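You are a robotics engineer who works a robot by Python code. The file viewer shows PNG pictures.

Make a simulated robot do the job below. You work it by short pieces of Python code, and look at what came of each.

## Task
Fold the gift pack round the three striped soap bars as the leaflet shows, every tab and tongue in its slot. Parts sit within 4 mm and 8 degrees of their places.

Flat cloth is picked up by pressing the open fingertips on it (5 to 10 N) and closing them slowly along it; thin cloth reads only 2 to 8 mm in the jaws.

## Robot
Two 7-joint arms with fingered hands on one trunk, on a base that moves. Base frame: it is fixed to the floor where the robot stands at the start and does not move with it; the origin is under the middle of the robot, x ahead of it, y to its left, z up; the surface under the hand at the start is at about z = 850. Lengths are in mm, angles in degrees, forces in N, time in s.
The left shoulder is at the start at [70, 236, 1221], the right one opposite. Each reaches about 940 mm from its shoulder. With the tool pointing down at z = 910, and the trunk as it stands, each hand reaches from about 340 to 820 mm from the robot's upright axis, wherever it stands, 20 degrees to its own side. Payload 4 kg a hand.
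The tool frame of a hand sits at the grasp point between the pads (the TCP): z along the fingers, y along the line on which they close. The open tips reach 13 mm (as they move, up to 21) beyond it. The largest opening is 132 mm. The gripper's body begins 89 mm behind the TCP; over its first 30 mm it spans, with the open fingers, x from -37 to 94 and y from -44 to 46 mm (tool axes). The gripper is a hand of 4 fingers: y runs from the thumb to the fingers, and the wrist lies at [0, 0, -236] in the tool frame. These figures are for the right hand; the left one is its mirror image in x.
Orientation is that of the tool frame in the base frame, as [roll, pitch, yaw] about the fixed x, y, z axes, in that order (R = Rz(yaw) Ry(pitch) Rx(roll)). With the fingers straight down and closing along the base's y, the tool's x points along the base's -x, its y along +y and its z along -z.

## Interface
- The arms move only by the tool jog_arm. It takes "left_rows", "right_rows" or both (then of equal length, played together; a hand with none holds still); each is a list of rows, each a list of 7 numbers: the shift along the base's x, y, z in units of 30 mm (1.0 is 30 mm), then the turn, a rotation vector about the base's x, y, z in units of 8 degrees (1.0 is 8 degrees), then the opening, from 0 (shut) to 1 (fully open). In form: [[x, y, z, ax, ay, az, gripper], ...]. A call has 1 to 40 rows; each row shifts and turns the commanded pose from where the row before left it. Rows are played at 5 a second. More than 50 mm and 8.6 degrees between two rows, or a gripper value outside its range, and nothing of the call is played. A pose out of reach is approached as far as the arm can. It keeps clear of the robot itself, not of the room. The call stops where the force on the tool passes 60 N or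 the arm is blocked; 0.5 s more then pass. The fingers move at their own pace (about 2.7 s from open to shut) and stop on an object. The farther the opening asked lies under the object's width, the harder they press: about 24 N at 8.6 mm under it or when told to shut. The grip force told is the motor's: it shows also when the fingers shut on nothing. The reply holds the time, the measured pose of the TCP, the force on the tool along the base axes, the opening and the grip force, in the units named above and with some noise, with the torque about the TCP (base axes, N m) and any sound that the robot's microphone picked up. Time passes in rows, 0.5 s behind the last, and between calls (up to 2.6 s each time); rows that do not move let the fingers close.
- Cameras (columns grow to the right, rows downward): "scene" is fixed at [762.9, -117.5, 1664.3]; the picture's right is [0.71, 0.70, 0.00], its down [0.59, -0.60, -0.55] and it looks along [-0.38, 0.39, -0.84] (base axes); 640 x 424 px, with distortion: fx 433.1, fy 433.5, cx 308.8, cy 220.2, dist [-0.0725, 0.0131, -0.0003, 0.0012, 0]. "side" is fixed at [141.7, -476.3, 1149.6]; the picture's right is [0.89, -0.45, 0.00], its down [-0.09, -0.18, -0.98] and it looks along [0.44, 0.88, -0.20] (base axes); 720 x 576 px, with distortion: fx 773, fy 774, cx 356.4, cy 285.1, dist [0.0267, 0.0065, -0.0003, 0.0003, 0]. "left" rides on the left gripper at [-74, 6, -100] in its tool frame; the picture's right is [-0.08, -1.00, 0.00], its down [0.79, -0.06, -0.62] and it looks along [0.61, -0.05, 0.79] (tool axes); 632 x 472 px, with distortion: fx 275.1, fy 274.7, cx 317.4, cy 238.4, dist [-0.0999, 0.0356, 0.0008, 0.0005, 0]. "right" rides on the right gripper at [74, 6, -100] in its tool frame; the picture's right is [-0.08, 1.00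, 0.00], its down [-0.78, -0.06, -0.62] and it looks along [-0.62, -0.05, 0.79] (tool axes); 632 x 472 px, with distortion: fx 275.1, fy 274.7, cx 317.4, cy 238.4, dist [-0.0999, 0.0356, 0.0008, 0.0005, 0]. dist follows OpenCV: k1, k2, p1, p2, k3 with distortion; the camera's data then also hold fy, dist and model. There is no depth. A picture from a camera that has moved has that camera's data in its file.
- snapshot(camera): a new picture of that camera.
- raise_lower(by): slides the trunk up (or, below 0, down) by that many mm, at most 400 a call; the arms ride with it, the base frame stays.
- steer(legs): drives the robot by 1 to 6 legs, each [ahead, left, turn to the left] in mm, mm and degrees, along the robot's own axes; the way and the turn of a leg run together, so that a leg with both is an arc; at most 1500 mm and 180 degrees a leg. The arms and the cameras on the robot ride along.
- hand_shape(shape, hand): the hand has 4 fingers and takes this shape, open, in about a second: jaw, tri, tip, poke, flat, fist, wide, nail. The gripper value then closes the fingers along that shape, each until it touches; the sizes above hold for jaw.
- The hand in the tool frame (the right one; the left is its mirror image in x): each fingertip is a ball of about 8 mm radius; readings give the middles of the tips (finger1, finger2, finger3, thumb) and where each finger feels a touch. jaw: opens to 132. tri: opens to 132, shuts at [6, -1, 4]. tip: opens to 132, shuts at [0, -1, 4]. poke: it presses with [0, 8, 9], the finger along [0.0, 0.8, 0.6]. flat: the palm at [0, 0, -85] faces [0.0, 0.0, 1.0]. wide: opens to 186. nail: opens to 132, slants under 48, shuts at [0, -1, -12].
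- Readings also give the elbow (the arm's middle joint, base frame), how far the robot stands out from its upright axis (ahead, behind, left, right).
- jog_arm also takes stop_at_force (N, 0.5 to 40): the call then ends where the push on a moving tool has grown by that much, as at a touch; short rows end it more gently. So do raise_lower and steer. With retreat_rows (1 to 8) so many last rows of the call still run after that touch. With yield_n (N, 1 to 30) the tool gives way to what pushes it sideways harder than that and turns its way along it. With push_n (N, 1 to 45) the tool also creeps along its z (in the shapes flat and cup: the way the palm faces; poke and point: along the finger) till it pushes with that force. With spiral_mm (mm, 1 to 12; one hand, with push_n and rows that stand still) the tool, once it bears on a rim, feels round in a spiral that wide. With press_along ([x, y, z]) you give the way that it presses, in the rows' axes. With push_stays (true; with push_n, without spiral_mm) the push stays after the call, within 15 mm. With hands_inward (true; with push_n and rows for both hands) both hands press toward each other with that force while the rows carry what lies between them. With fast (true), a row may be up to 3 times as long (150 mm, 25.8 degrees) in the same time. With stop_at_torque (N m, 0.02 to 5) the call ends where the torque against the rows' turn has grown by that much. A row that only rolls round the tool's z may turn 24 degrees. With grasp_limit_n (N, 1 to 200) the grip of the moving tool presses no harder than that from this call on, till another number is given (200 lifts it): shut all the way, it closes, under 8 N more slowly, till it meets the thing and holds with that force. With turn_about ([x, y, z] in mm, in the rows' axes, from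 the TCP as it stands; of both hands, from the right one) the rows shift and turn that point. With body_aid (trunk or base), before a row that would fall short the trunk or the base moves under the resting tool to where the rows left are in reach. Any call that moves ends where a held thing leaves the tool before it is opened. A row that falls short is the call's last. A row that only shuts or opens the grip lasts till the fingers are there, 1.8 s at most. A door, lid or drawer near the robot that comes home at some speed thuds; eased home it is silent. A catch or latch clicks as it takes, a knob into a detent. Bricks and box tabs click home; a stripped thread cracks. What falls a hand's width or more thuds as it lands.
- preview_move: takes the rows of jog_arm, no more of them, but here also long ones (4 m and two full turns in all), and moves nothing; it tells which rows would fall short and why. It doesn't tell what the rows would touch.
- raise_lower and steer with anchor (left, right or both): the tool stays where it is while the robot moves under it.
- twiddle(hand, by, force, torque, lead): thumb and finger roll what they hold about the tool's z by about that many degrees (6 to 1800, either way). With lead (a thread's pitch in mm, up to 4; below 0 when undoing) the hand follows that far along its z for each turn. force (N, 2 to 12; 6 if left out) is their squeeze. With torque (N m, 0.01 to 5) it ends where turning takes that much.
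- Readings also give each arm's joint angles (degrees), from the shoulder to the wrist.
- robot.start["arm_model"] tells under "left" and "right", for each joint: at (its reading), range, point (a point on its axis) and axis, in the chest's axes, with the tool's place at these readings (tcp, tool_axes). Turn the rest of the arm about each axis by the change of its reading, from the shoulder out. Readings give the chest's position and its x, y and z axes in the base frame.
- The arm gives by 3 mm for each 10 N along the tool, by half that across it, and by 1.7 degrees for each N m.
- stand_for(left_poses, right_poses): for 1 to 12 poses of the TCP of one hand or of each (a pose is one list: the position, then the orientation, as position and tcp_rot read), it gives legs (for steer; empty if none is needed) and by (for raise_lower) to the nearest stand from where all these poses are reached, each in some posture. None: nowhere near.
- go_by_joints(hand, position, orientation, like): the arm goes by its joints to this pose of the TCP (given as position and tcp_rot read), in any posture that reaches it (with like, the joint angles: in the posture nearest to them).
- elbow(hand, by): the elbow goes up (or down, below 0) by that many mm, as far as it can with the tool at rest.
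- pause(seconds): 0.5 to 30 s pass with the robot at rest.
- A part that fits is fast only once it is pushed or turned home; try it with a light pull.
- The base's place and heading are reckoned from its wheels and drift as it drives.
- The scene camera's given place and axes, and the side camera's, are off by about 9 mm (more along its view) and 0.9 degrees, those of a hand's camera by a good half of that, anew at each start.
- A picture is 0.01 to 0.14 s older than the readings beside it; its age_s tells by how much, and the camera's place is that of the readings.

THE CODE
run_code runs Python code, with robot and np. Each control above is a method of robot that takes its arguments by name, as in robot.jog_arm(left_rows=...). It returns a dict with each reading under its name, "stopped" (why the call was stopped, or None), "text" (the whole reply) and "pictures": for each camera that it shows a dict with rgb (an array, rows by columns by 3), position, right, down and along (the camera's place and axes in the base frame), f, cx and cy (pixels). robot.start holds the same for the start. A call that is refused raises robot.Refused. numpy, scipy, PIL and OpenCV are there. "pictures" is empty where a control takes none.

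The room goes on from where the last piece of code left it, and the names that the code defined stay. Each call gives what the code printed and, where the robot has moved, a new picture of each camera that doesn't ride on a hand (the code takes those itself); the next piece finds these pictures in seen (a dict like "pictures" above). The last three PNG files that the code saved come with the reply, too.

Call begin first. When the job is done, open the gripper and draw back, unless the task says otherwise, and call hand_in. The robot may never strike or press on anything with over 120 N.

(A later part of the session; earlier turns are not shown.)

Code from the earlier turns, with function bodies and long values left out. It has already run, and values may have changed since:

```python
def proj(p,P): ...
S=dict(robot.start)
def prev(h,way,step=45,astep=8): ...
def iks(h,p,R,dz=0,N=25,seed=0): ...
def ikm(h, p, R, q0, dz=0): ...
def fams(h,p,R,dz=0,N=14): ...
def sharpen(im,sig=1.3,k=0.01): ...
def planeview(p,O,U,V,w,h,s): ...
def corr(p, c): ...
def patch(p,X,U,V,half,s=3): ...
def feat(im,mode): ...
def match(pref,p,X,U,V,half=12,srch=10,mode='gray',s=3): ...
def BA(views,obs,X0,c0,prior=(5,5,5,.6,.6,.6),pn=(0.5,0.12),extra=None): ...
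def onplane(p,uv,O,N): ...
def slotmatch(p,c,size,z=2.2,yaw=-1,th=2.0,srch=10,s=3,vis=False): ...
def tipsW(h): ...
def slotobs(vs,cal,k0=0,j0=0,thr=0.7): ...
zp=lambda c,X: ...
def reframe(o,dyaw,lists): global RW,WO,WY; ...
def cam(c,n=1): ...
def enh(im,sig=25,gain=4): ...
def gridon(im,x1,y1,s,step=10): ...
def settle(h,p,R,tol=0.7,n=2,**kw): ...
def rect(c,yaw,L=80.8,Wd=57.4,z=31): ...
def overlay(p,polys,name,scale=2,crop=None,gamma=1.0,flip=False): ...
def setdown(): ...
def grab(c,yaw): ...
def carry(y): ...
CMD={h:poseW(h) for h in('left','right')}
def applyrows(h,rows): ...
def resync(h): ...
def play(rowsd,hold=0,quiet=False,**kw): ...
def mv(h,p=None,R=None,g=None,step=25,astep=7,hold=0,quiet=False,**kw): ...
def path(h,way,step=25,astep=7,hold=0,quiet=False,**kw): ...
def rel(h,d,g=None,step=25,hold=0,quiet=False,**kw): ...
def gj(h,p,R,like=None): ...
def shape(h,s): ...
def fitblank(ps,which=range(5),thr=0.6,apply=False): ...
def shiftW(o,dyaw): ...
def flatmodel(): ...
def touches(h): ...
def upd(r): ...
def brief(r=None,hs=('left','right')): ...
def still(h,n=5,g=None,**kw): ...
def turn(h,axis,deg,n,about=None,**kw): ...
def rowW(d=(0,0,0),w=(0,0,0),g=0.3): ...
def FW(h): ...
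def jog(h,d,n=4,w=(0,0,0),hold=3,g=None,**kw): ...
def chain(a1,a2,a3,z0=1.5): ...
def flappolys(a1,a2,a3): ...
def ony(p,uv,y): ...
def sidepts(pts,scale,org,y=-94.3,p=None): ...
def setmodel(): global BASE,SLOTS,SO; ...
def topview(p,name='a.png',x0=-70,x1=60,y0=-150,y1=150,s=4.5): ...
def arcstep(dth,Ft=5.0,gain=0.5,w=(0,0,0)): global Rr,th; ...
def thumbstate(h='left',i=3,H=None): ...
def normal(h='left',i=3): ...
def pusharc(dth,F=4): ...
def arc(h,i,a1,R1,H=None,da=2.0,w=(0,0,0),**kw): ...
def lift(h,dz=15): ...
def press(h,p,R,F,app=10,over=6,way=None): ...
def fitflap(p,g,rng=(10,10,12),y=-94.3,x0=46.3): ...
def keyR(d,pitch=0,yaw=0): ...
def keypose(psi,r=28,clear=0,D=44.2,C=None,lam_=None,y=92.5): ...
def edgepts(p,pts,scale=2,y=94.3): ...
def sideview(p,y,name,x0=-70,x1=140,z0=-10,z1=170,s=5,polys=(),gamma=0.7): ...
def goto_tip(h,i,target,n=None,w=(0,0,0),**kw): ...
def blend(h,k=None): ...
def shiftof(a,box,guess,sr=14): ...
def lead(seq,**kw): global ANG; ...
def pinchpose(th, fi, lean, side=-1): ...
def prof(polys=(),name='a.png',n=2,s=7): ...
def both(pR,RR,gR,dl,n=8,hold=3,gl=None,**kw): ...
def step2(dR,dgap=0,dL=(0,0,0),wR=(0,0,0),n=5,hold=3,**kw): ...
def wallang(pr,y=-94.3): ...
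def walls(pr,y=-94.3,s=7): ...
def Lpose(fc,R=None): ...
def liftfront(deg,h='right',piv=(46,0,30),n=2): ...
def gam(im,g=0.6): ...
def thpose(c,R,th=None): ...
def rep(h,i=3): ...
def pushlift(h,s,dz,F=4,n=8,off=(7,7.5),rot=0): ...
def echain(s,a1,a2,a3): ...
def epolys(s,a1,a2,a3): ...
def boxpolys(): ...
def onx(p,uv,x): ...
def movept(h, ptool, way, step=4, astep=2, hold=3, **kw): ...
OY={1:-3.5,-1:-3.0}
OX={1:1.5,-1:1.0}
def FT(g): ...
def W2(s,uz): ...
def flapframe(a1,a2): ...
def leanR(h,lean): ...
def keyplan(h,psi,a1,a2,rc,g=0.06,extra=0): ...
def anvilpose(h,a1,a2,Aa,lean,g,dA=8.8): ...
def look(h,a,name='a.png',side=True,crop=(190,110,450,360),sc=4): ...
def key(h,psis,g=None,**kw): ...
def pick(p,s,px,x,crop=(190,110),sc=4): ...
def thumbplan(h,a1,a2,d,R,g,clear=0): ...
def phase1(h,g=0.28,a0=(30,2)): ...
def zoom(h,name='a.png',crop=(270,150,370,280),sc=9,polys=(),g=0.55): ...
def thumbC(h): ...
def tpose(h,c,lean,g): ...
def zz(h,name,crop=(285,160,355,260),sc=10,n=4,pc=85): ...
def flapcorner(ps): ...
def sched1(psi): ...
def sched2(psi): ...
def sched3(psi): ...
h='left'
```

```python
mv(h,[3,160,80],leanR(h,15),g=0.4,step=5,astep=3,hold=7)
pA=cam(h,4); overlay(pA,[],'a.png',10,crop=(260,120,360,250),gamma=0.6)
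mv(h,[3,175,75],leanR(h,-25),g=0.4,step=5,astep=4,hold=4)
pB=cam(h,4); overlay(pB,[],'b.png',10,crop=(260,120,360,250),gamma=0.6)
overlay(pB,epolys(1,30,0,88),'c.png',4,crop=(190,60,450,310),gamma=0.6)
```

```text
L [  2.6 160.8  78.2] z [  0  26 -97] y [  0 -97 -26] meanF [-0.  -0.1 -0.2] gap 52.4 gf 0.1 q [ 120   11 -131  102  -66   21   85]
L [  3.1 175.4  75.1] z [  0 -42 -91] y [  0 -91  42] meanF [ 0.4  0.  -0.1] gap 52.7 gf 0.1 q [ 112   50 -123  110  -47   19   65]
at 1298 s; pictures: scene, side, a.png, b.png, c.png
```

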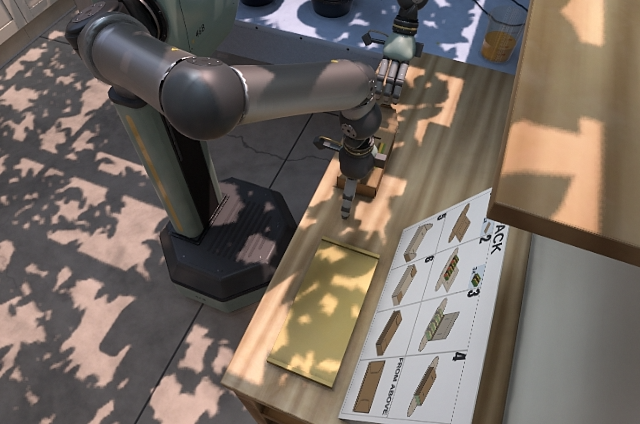

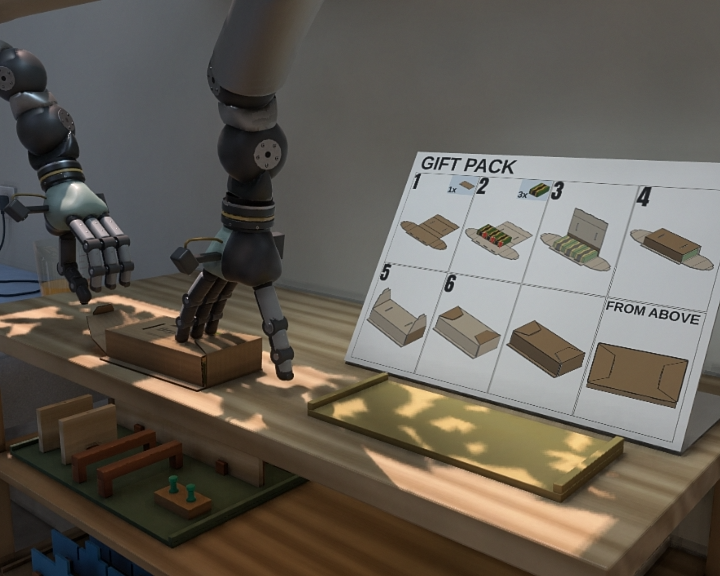

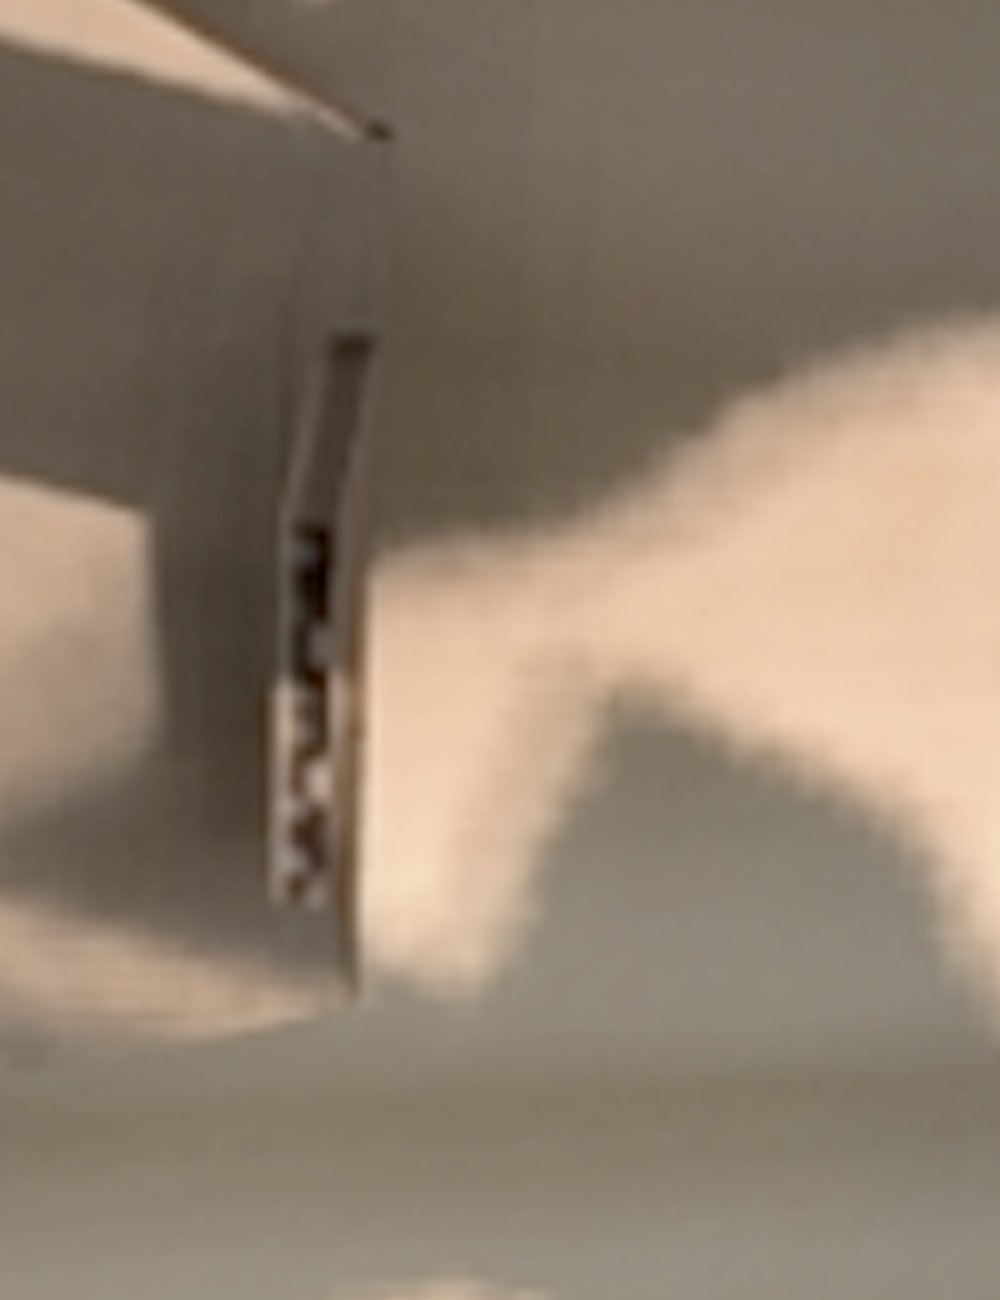

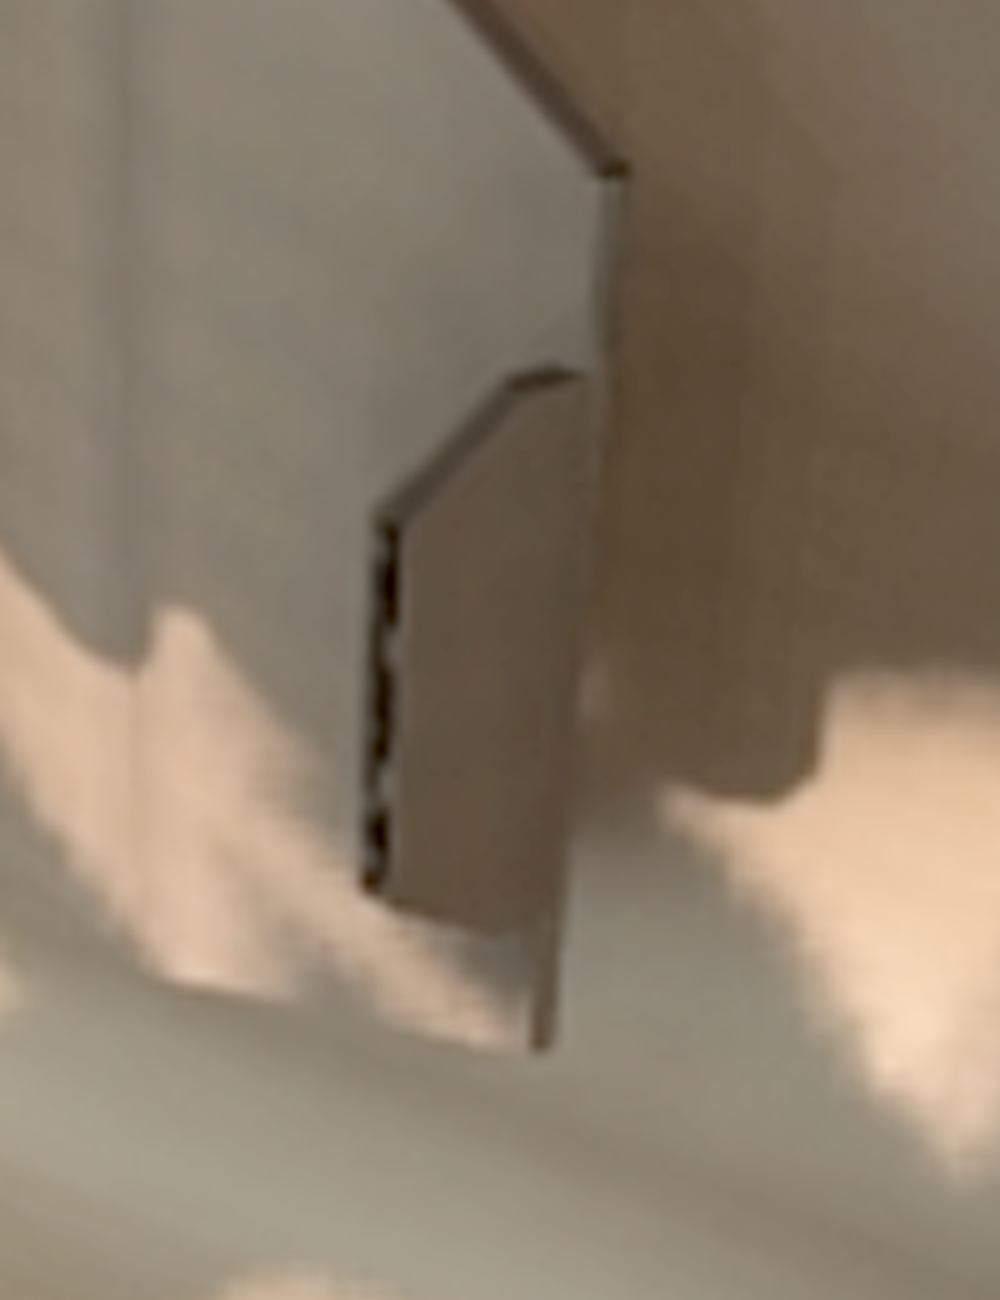

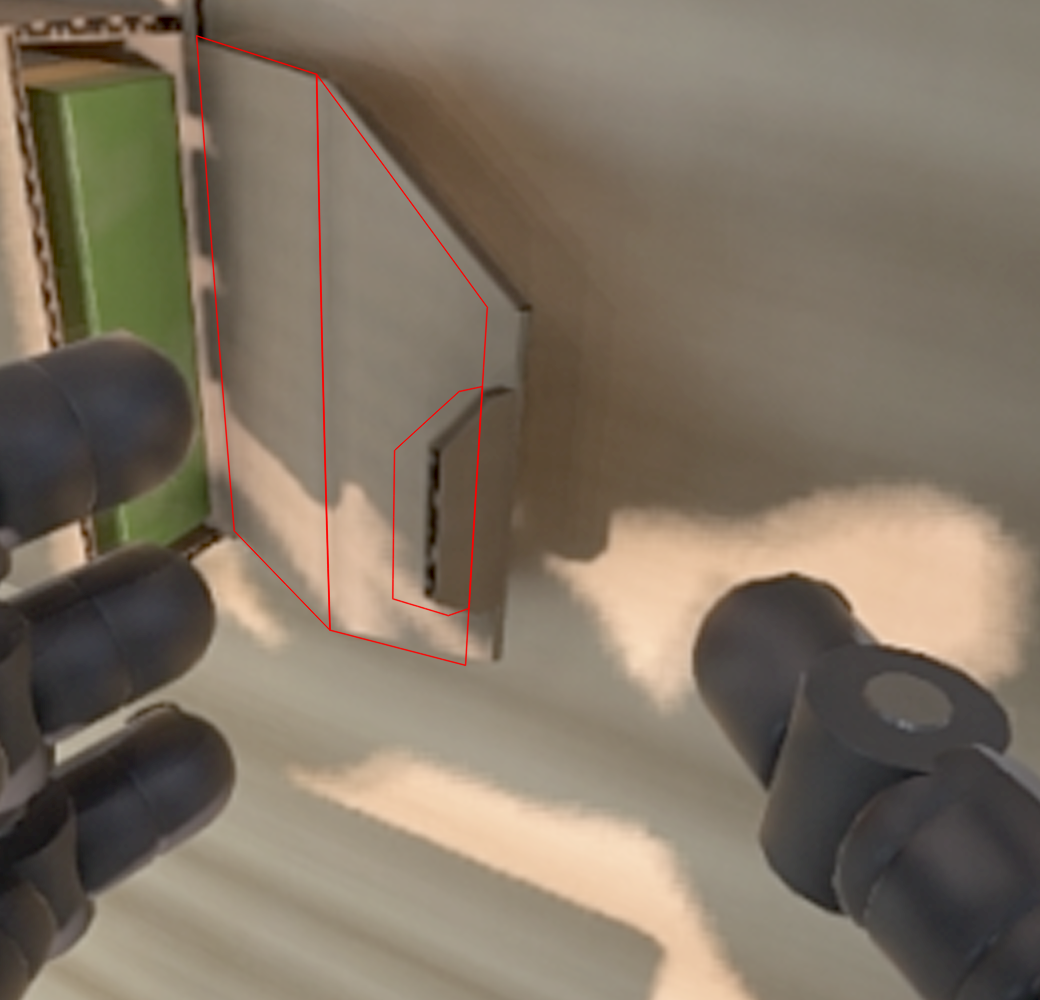

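```python
from scipy.optimize import least_squares
def px(q,crop,sc): return (np.array(q,float)+.5)/sc-.5+np.array(crop)
cA=((260,120),10); cC=((190,60),4)
obs=[(0,px((378,130),*cA),2,-26),(0,px((352,1000),*cA),2,26),(0,px((315,525),*cA),4,-10.5),(0,px((302,900),*cA),4,10.5),(0,px((352,340),*cA),3,-16.2),
(1,px((612,170),*cA),2,-26),(1,px((540,1050),*cA),2,26),(1,px((388,520),*cA),4,-10.5),(1,px((372,888),*cA),4,10.5),(1,px((515,385),*cA),3,-16.2),(1,px((319,76),*cC),1,-45),(1,px((330,630),*cC),1,45),(1,px((197,38),*cC),0,-45)]
def res(v):
    P=echain(1,*v[:3]); l=np.radians(v[0]+v[1]); P[3:]+=v[9]*np.array([np.cos(l),np.sin(l)]); r=[]
    for k,uv,i,x in obs:
        r+=list(proj((pA,pB)[k],np.array([x+OX[1],P[i][0],P[i][1]])+v[3+3*k:6+3*k])-uv)
    return np.r_[r,v[3:9]/2.0,v[9]/1.5]
f=least_squares(res,np.r_[30,0,88,np.zeros(7)]); print(f.x.round(1),f.fun.round(1))
overlay(cam('side',3),epolys(1,*f.x[:3]),'a.png',8,crop=(70,280,180,380),gamma=0.7)
```

```text
[29.9 -6.2 87.7 -0.2 -0.7  1.1  0.4  0.6  0.4 -0.7] [ 0.2  0.1 -0.   0.  -0.2  0.1  0.4 -0.9 -0.3  0.5 -0.8 -0.3 -0.6 -0.1 -0.4  0.4 -0.1  0.2  1.3 -1.3 -0.   0.5  0.4  0.8  0.2  0.2 -0.1 -0.3  0.5  0.2  0.3
  0.2 -0.4]
at 1298 s; pictures: a.png
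```

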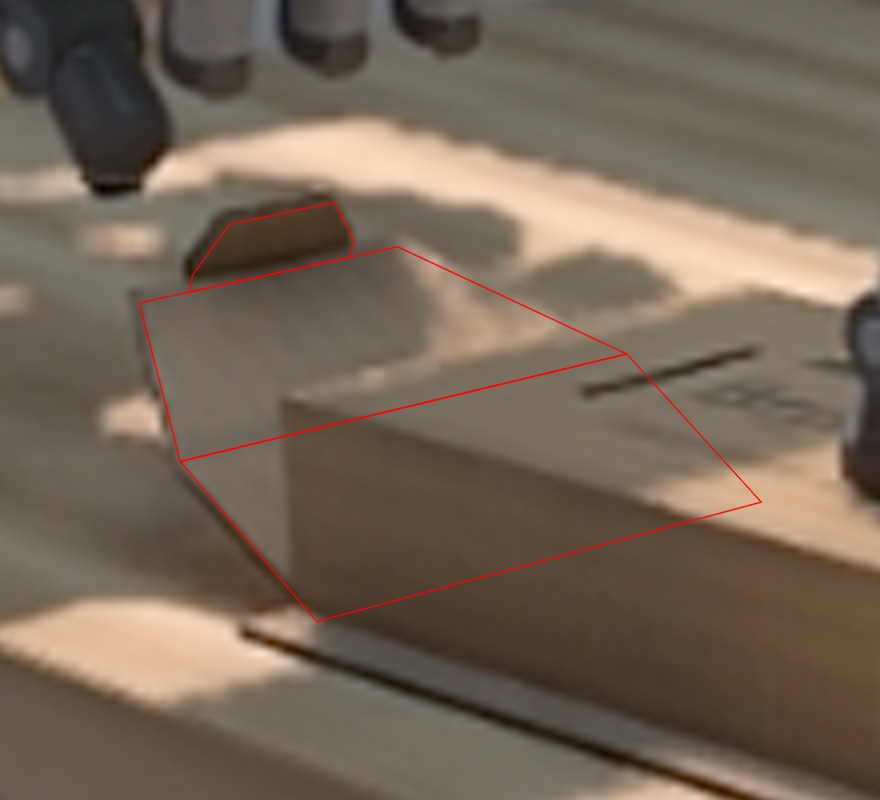

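```python
app,up=phase1(h,g=0.28,a0=(30,-5))
still(h,3,g=0.28,quiet=True)
prev(h,app+up)
path(h,app[:2],step=5,astep=3,hold=2); print(tipsW(h).round(1))
path(h,app[2:],step=4,astep=3,hold=3); print(tipsW(h).round(1))
p=look(h,(30,-5,88))
```

```text
PREVIEW 17 rows: every row is in reach
left fingertips at the last pose, as now bent (base frame): [[346.0, 473.0, 913.0], [368.0, 481.0, 913.0], [389.0, 491.0, 913.0], [345.0, 531.0, 914.0]]
L [  2.8 178.2  57.8] z [  0 -57 -82] y [  0 -82  57] meanF [-0.1 -0.1  0.2] gap 36.7 gf 0.0 q [ 106   56 -123  109  -39   22   59]
[[-19.6 154.4  68.3]
 [  3.4 154.2  68.8]
 [ 25.9 153.9  68.6]
 [  3.5 199.1  38.5]]
L [  2.4 144.4  42.3] z [  0 -57 -82] y [  0 -82  57] meanF [-0.4 -0.   0.5] gap 36.7 gf 0.1 q [ 105   51 -124  109  -36   20   63]
[[-20.  120.7  52.7]
 [  3.  120.4  53.3]
 [ 25.5 120.1  53. ]
 [  3.2 165.4  23. ]]
at 1305 s; pictures: scene, side, a.png, b.png
```

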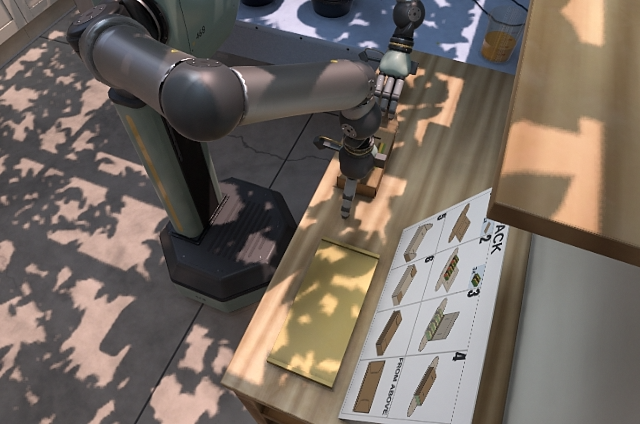

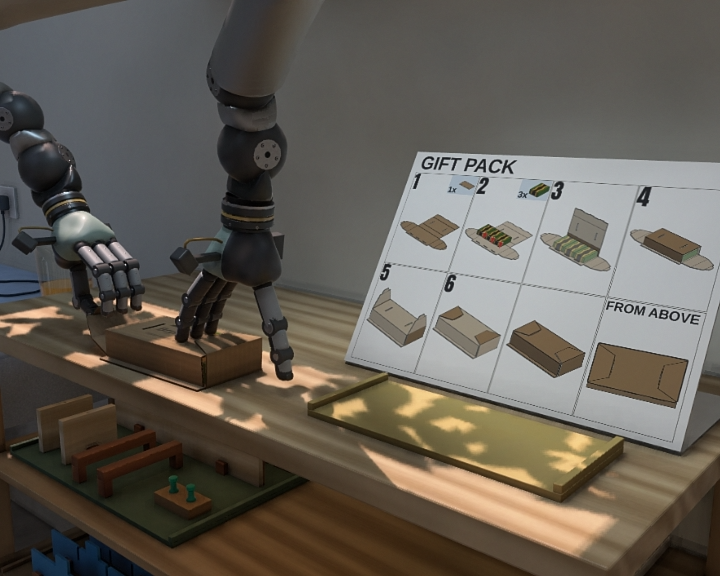

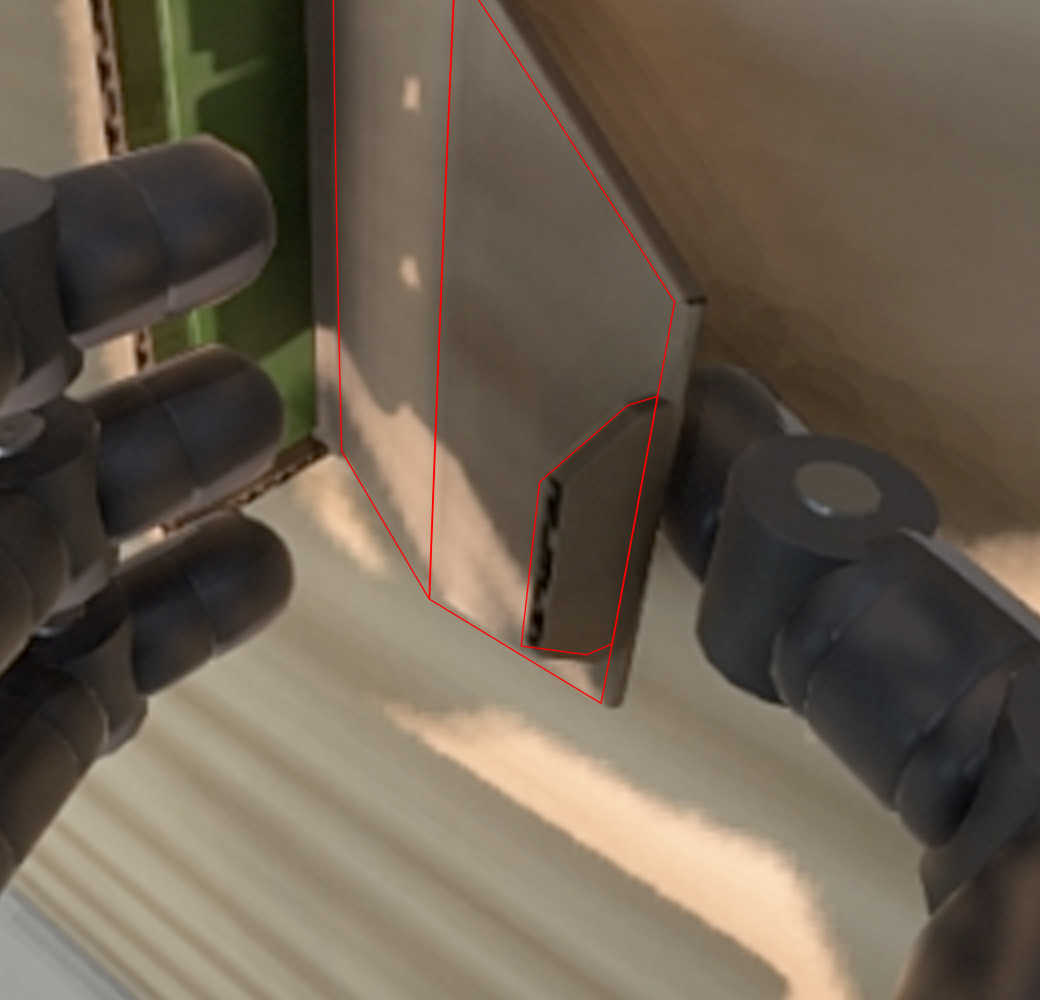

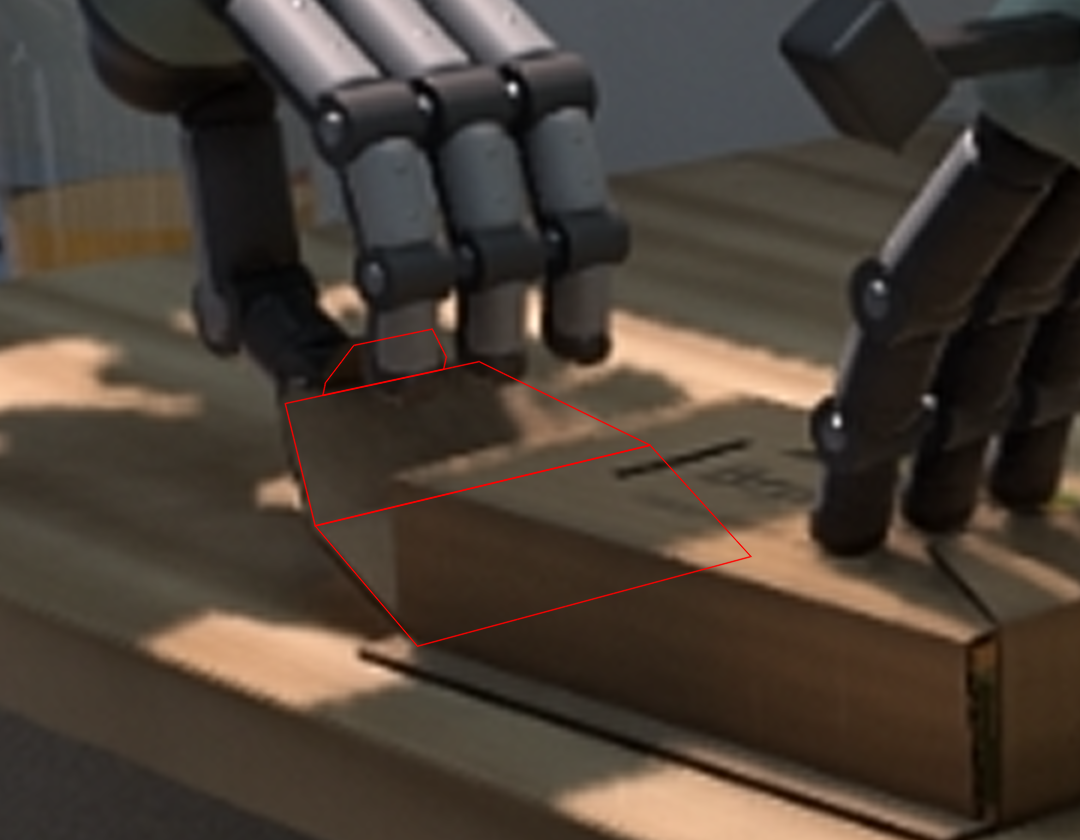

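```python
OY[1]=-4.3
app,up=phase1(h,g=0.28,a0=(30,-5))
path(h,up[:6],step=3.5,astep=3,hold=2); rep(h)
path(h,up[6:],step=2.5,astep=3,hold=3); rep(h)
p=look(h,(90,62,88))
```

```text
L [ 2.1 64.5 86.4] z [  0 -21 -98] y [  0 -98  21] meanF [-0.   2.2 -0.6] gap 37.8 gf 0.1 q [ 113   25 -118  106  -55   17   84]
    touch tool [None, None, None, [0.0, -22.3, 6.9]] W [None, None, None, [2.0, 84.9, 74.9]]
l c [ 1.7 92.3 76.1] F [-0.   2.2 -0.6] n [ 0.3 -7.4 -1.2] [3] None []
L [ 3.3 43.  68.4] z [   0    0 -100] y [   0 -100    0] meanF [-0.7  3.3  1.9] gap 38.9 gf 0.1 q [ 113   10 -120   98  -62   19   88]
    touch tool [None, None, None, [0.1, -23.6, 9.7]] W [None, None, None, [3.4, 66.6, 58.7]]
l c [ 3.6 71.3 66.2] F [-0.7  3.3  1.9] n [-0.2 -4.7 -7.5] [3] None []
at 1316 s; pictures: scene, side, a.png, b.png
```

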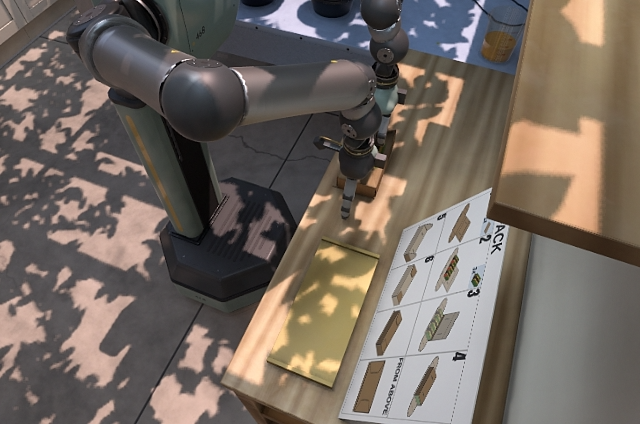

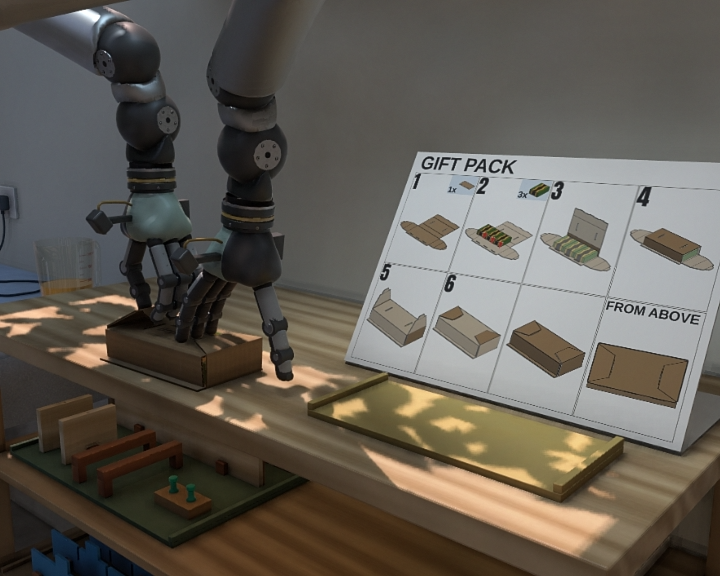

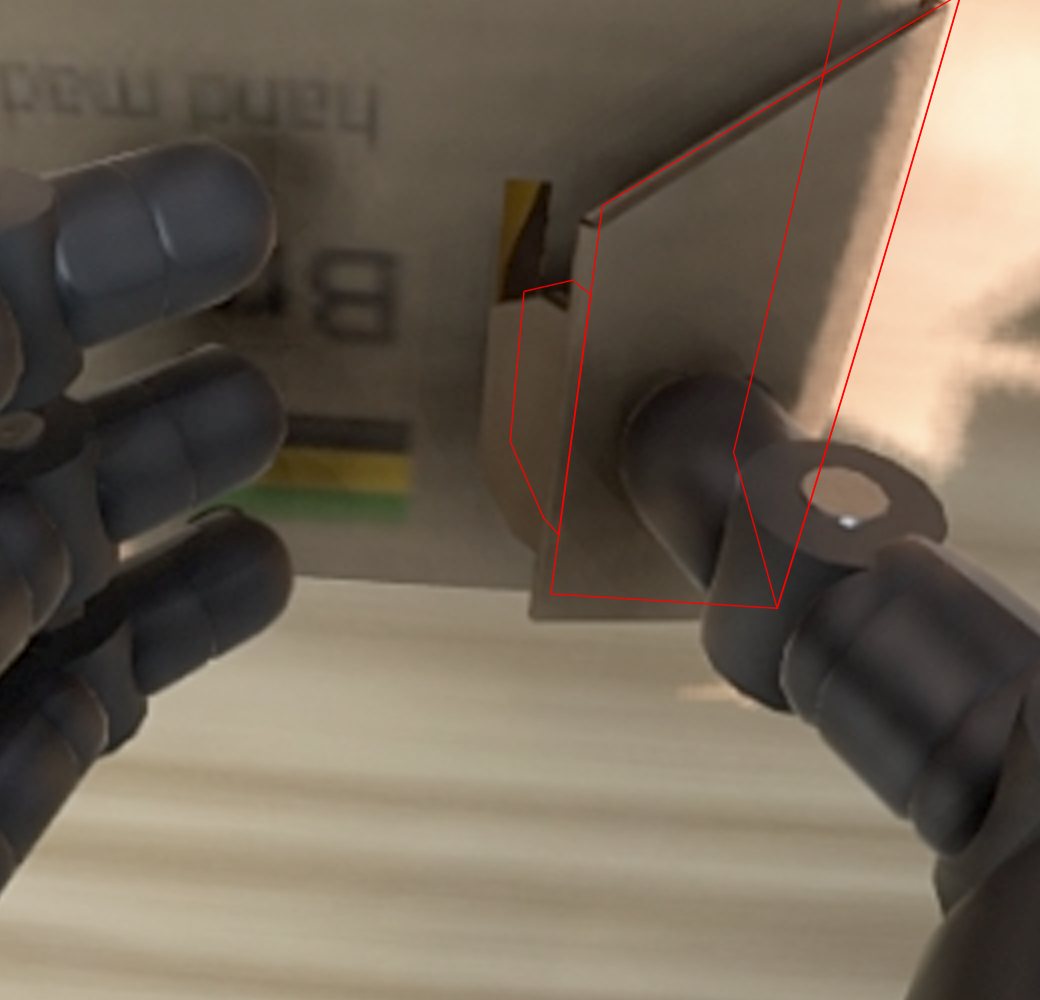

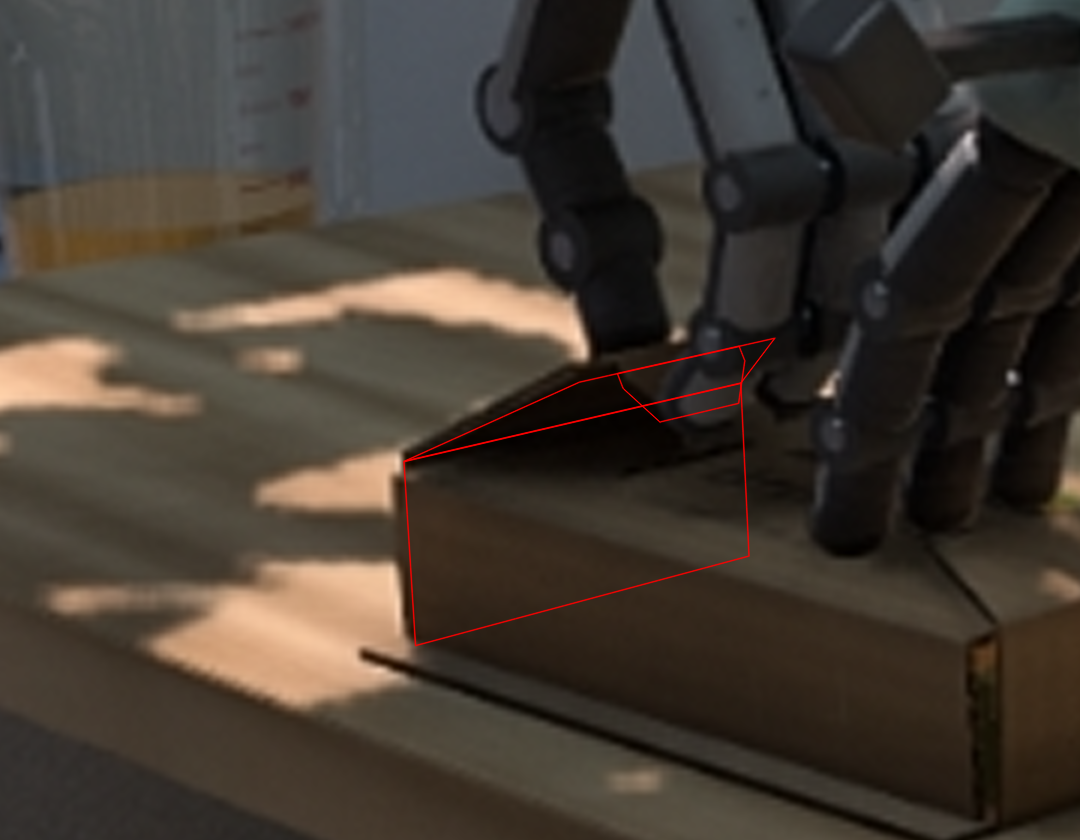

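```python
OY[1]=-5.5
path(h,[thumbplan(h,90,66,28,leanR(h,1),0.28)],step=1.2,astep=1,hold=1,quiet=True); rep(h)
for d,l,g,a2 in ((28,2,0.22,67),(29,4,0.16,68),(31,6,0.11,68),(33,9,0.06,68)):
    path(h,[thumbplan(h,90,a2,d,leanR(h,l),g)],step=1.2,astep=1,hold=2,quiet=True); rep(h); print(S['left_finger_gap'],S['left_gripper_force'],tipsW(h)[1].round(1))
print(thumbC(h))
p=zoom(h,'a.png',crop=(245,95,435,290),sc=6)
overlay(cam('side',2),epolys(1,90,70,88),'b.png',6,crop=(60,260,240,400),gamma=0.7)
```

```text
l c [ 3.  69.5 65.7] F [1.4 1.4 3. ] n [-1.3 -2.6 -9.7] [3] None []
l c [ 1.6 69.  63.2] F [0.2 0.  3.1] n [-1.2 -1.4 -7.6] [3] None []
28.7 0.0 [ 1.2 21.8 61.4]
l c [ 2.6 67.  63.9] F [0.1 1.4 2.6] n [ -1.7   1.9 -11.1] [3] None []
20.7 0.1 [ 1.8 28.6 59.2]
l c [ 2.6 66.5 62.7] F [0.2 1.1 2.4] n [-2.9 -0.2 -8.5] [3] None []
15.6 0.1 [ 2.5 34.7 58.6]
l c [ 2.3 63.3 65. ] F [0.  0.1 2. ] n [-0.9 -2.7 -8.8] [3] None []
7.5 0.2 [ 2.2 38.1 58.7]
[ 2.9 63.8 64.8]
at 1323 s; pictures: scene, side, a.png, b.png
```

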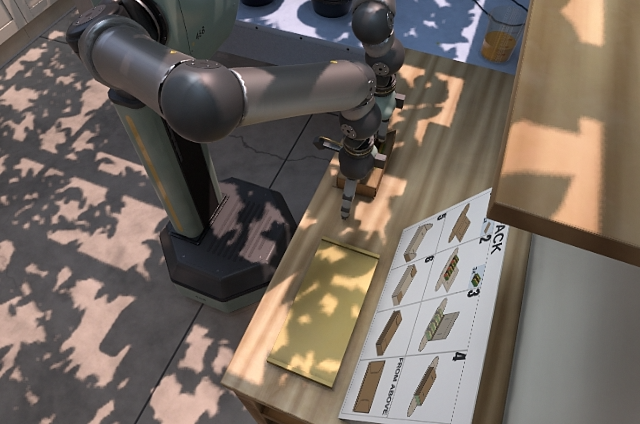

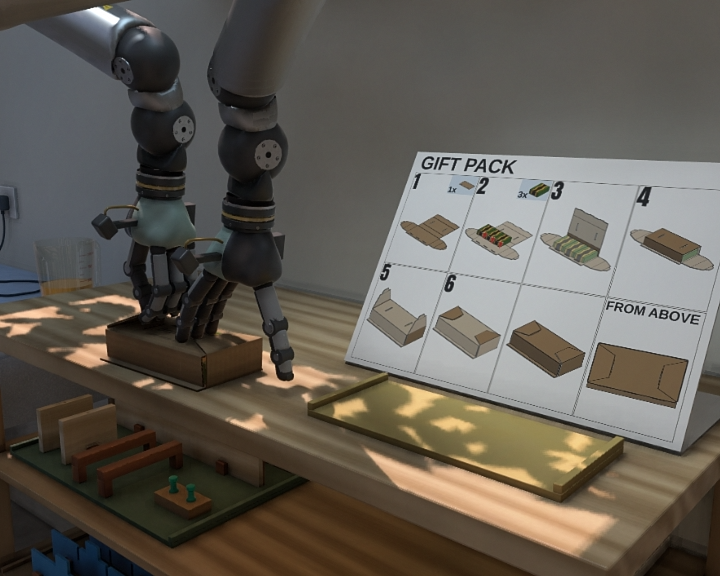

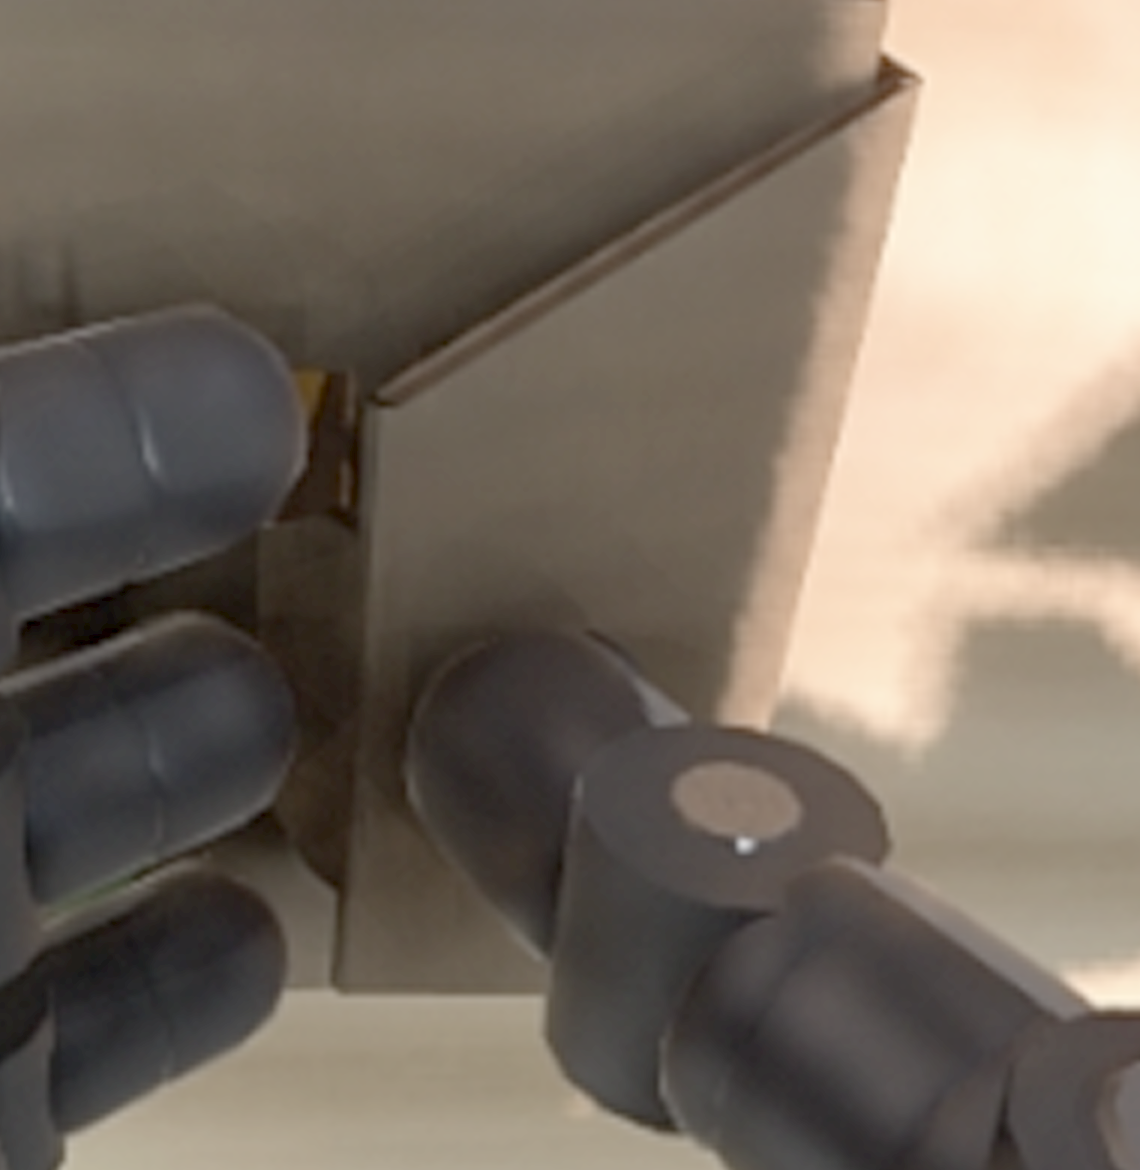

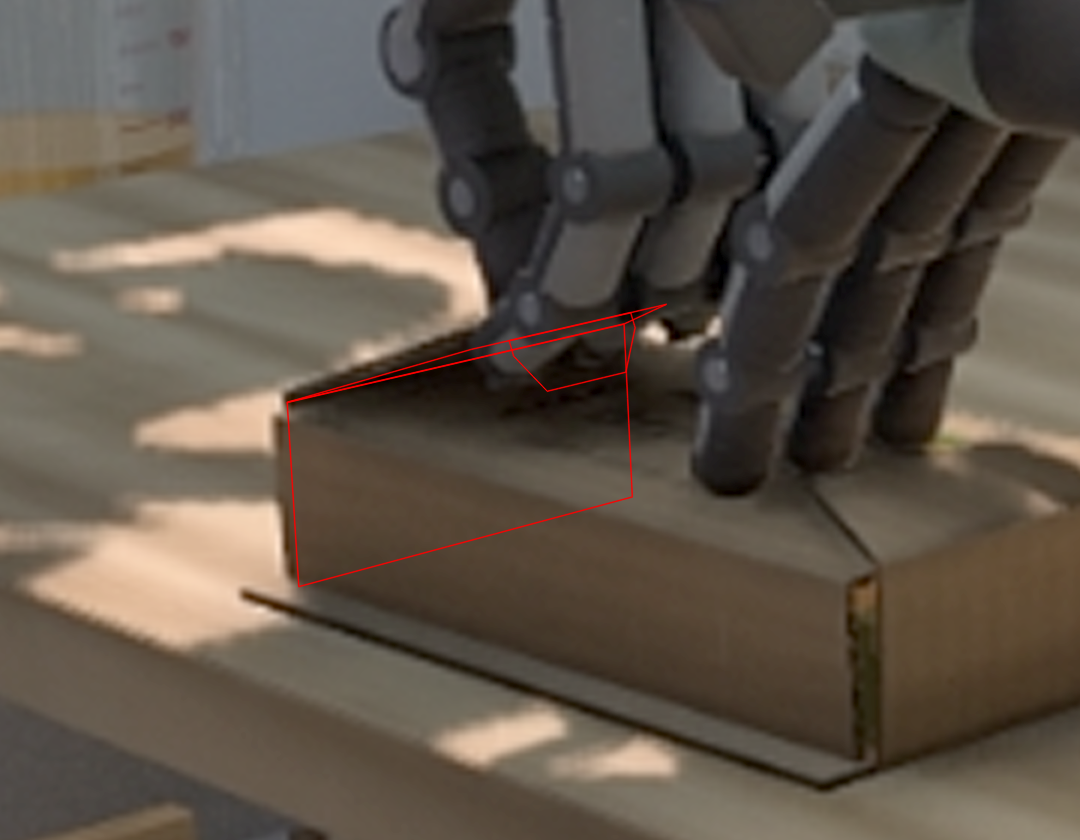

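```python
c=thumbC(h)
path(h,[tpose(h,c+[0,4.0,-1.6],10,0.06)],step=1,astep=1,hold=4,quiet=True); rep(h); print(tipsW(h)[1].round(1),normal(h,1))
p=zoom(h,'a.png',crop=(245,95,435,290),sc=6)
```

```text
l c [ 3.4 68.6 62.5] F [-0.3 -0.8  2.8] n [-1.6  0.  -9.8] [1, 3] None []
[ 3.3 43.5 55.8] [ 0.1  5.9 -3.3]
at 1325 s; pictures: scene, side, a.png
```

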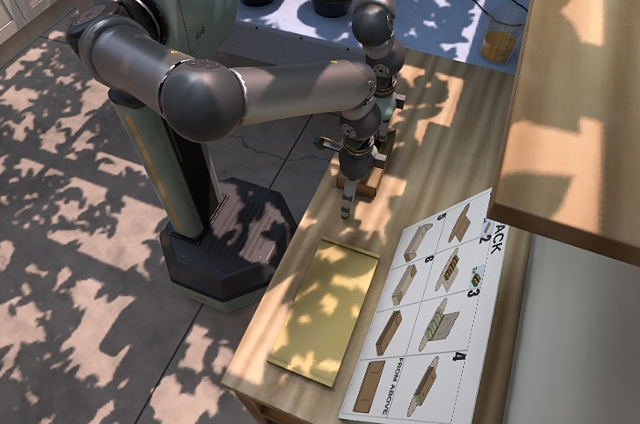

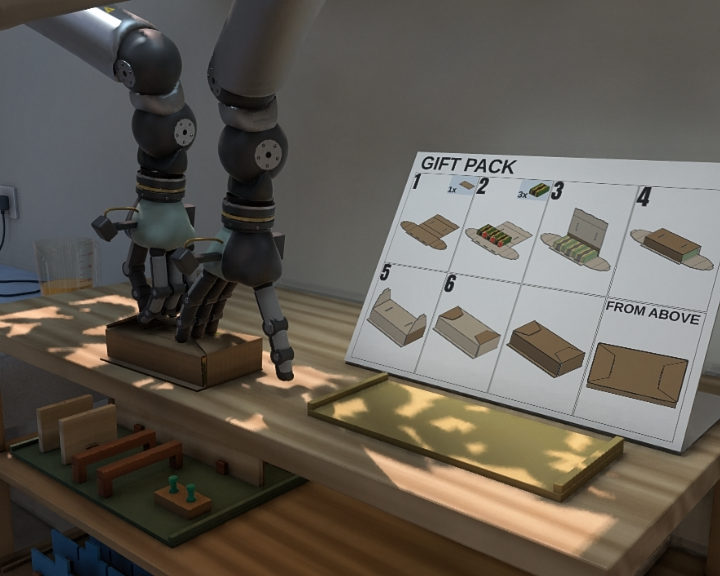

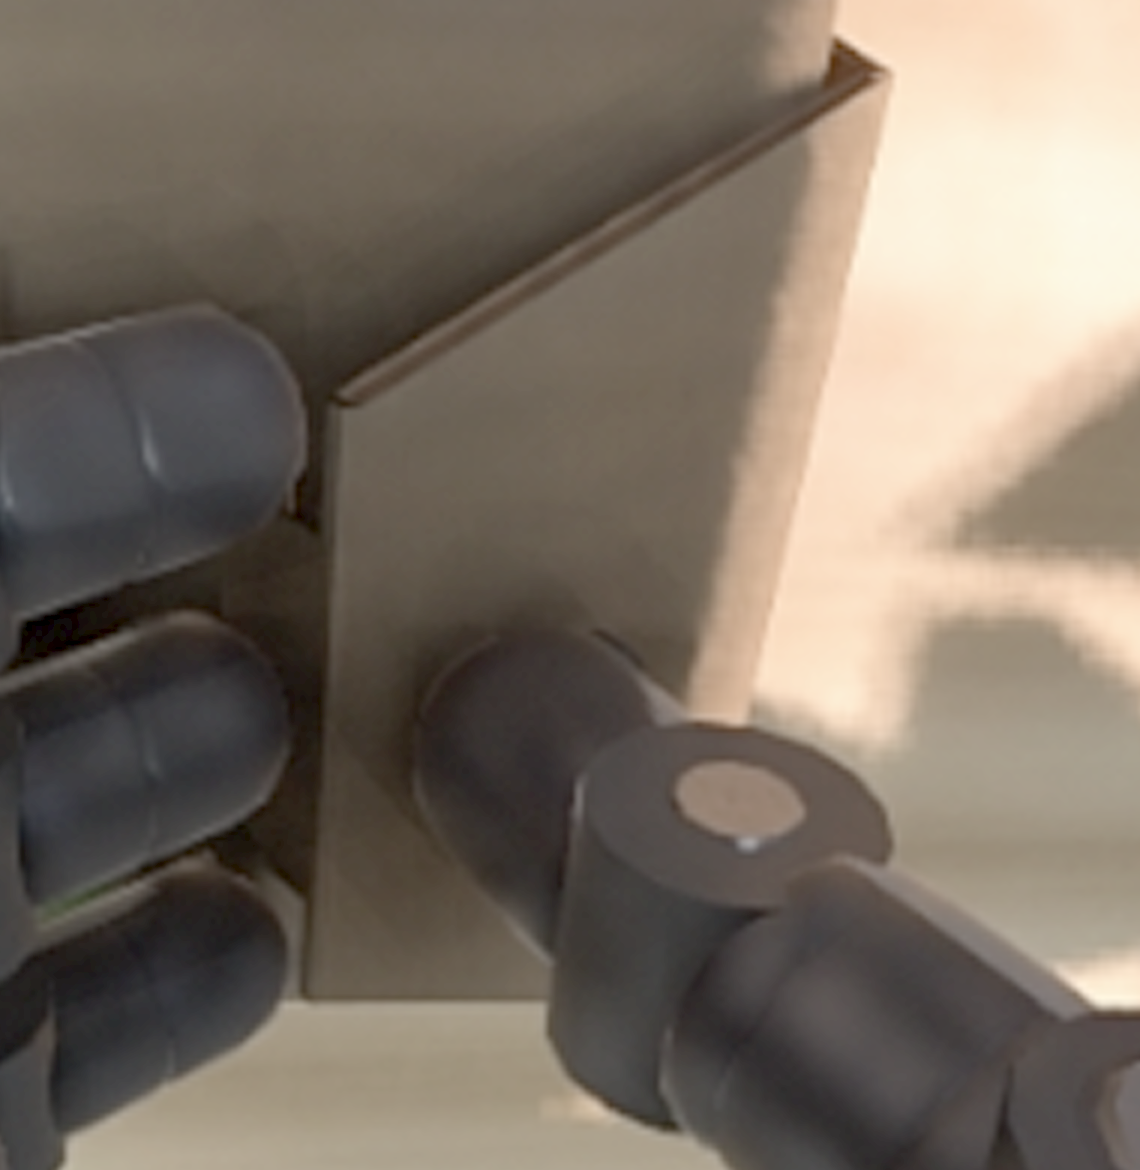

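```python
c=thumbC(h); print(c)
path(h,[tpose(h,c+[0,2.0,-1.8],9,0.06)],step=0.8,astep=1,hold=4,quiet=True); rep(h); print(tipsW(h)[1].round(1),normal(h,1))
p=zoom(h,'a.png',crop=(245,95,435,290),sc=6)
overlay(cam('side',2),epolys(1,86,76,88),'b.png',6,crop=(60,260,240,400),gamma=0.7)
```

```text
[ 2.9 67.8 63.2]
l c [ 2.4 67.2 62.5] F [ 0.  -0.7  3.3] n [-1.4  2.9 -9.3] [0, 1, 2, 3] None []
[ 2.2 43.6 55.5] [ 0.2  5.6 -2.9]
at 1327 s; pictures: scene, side, a.png, b.png
```

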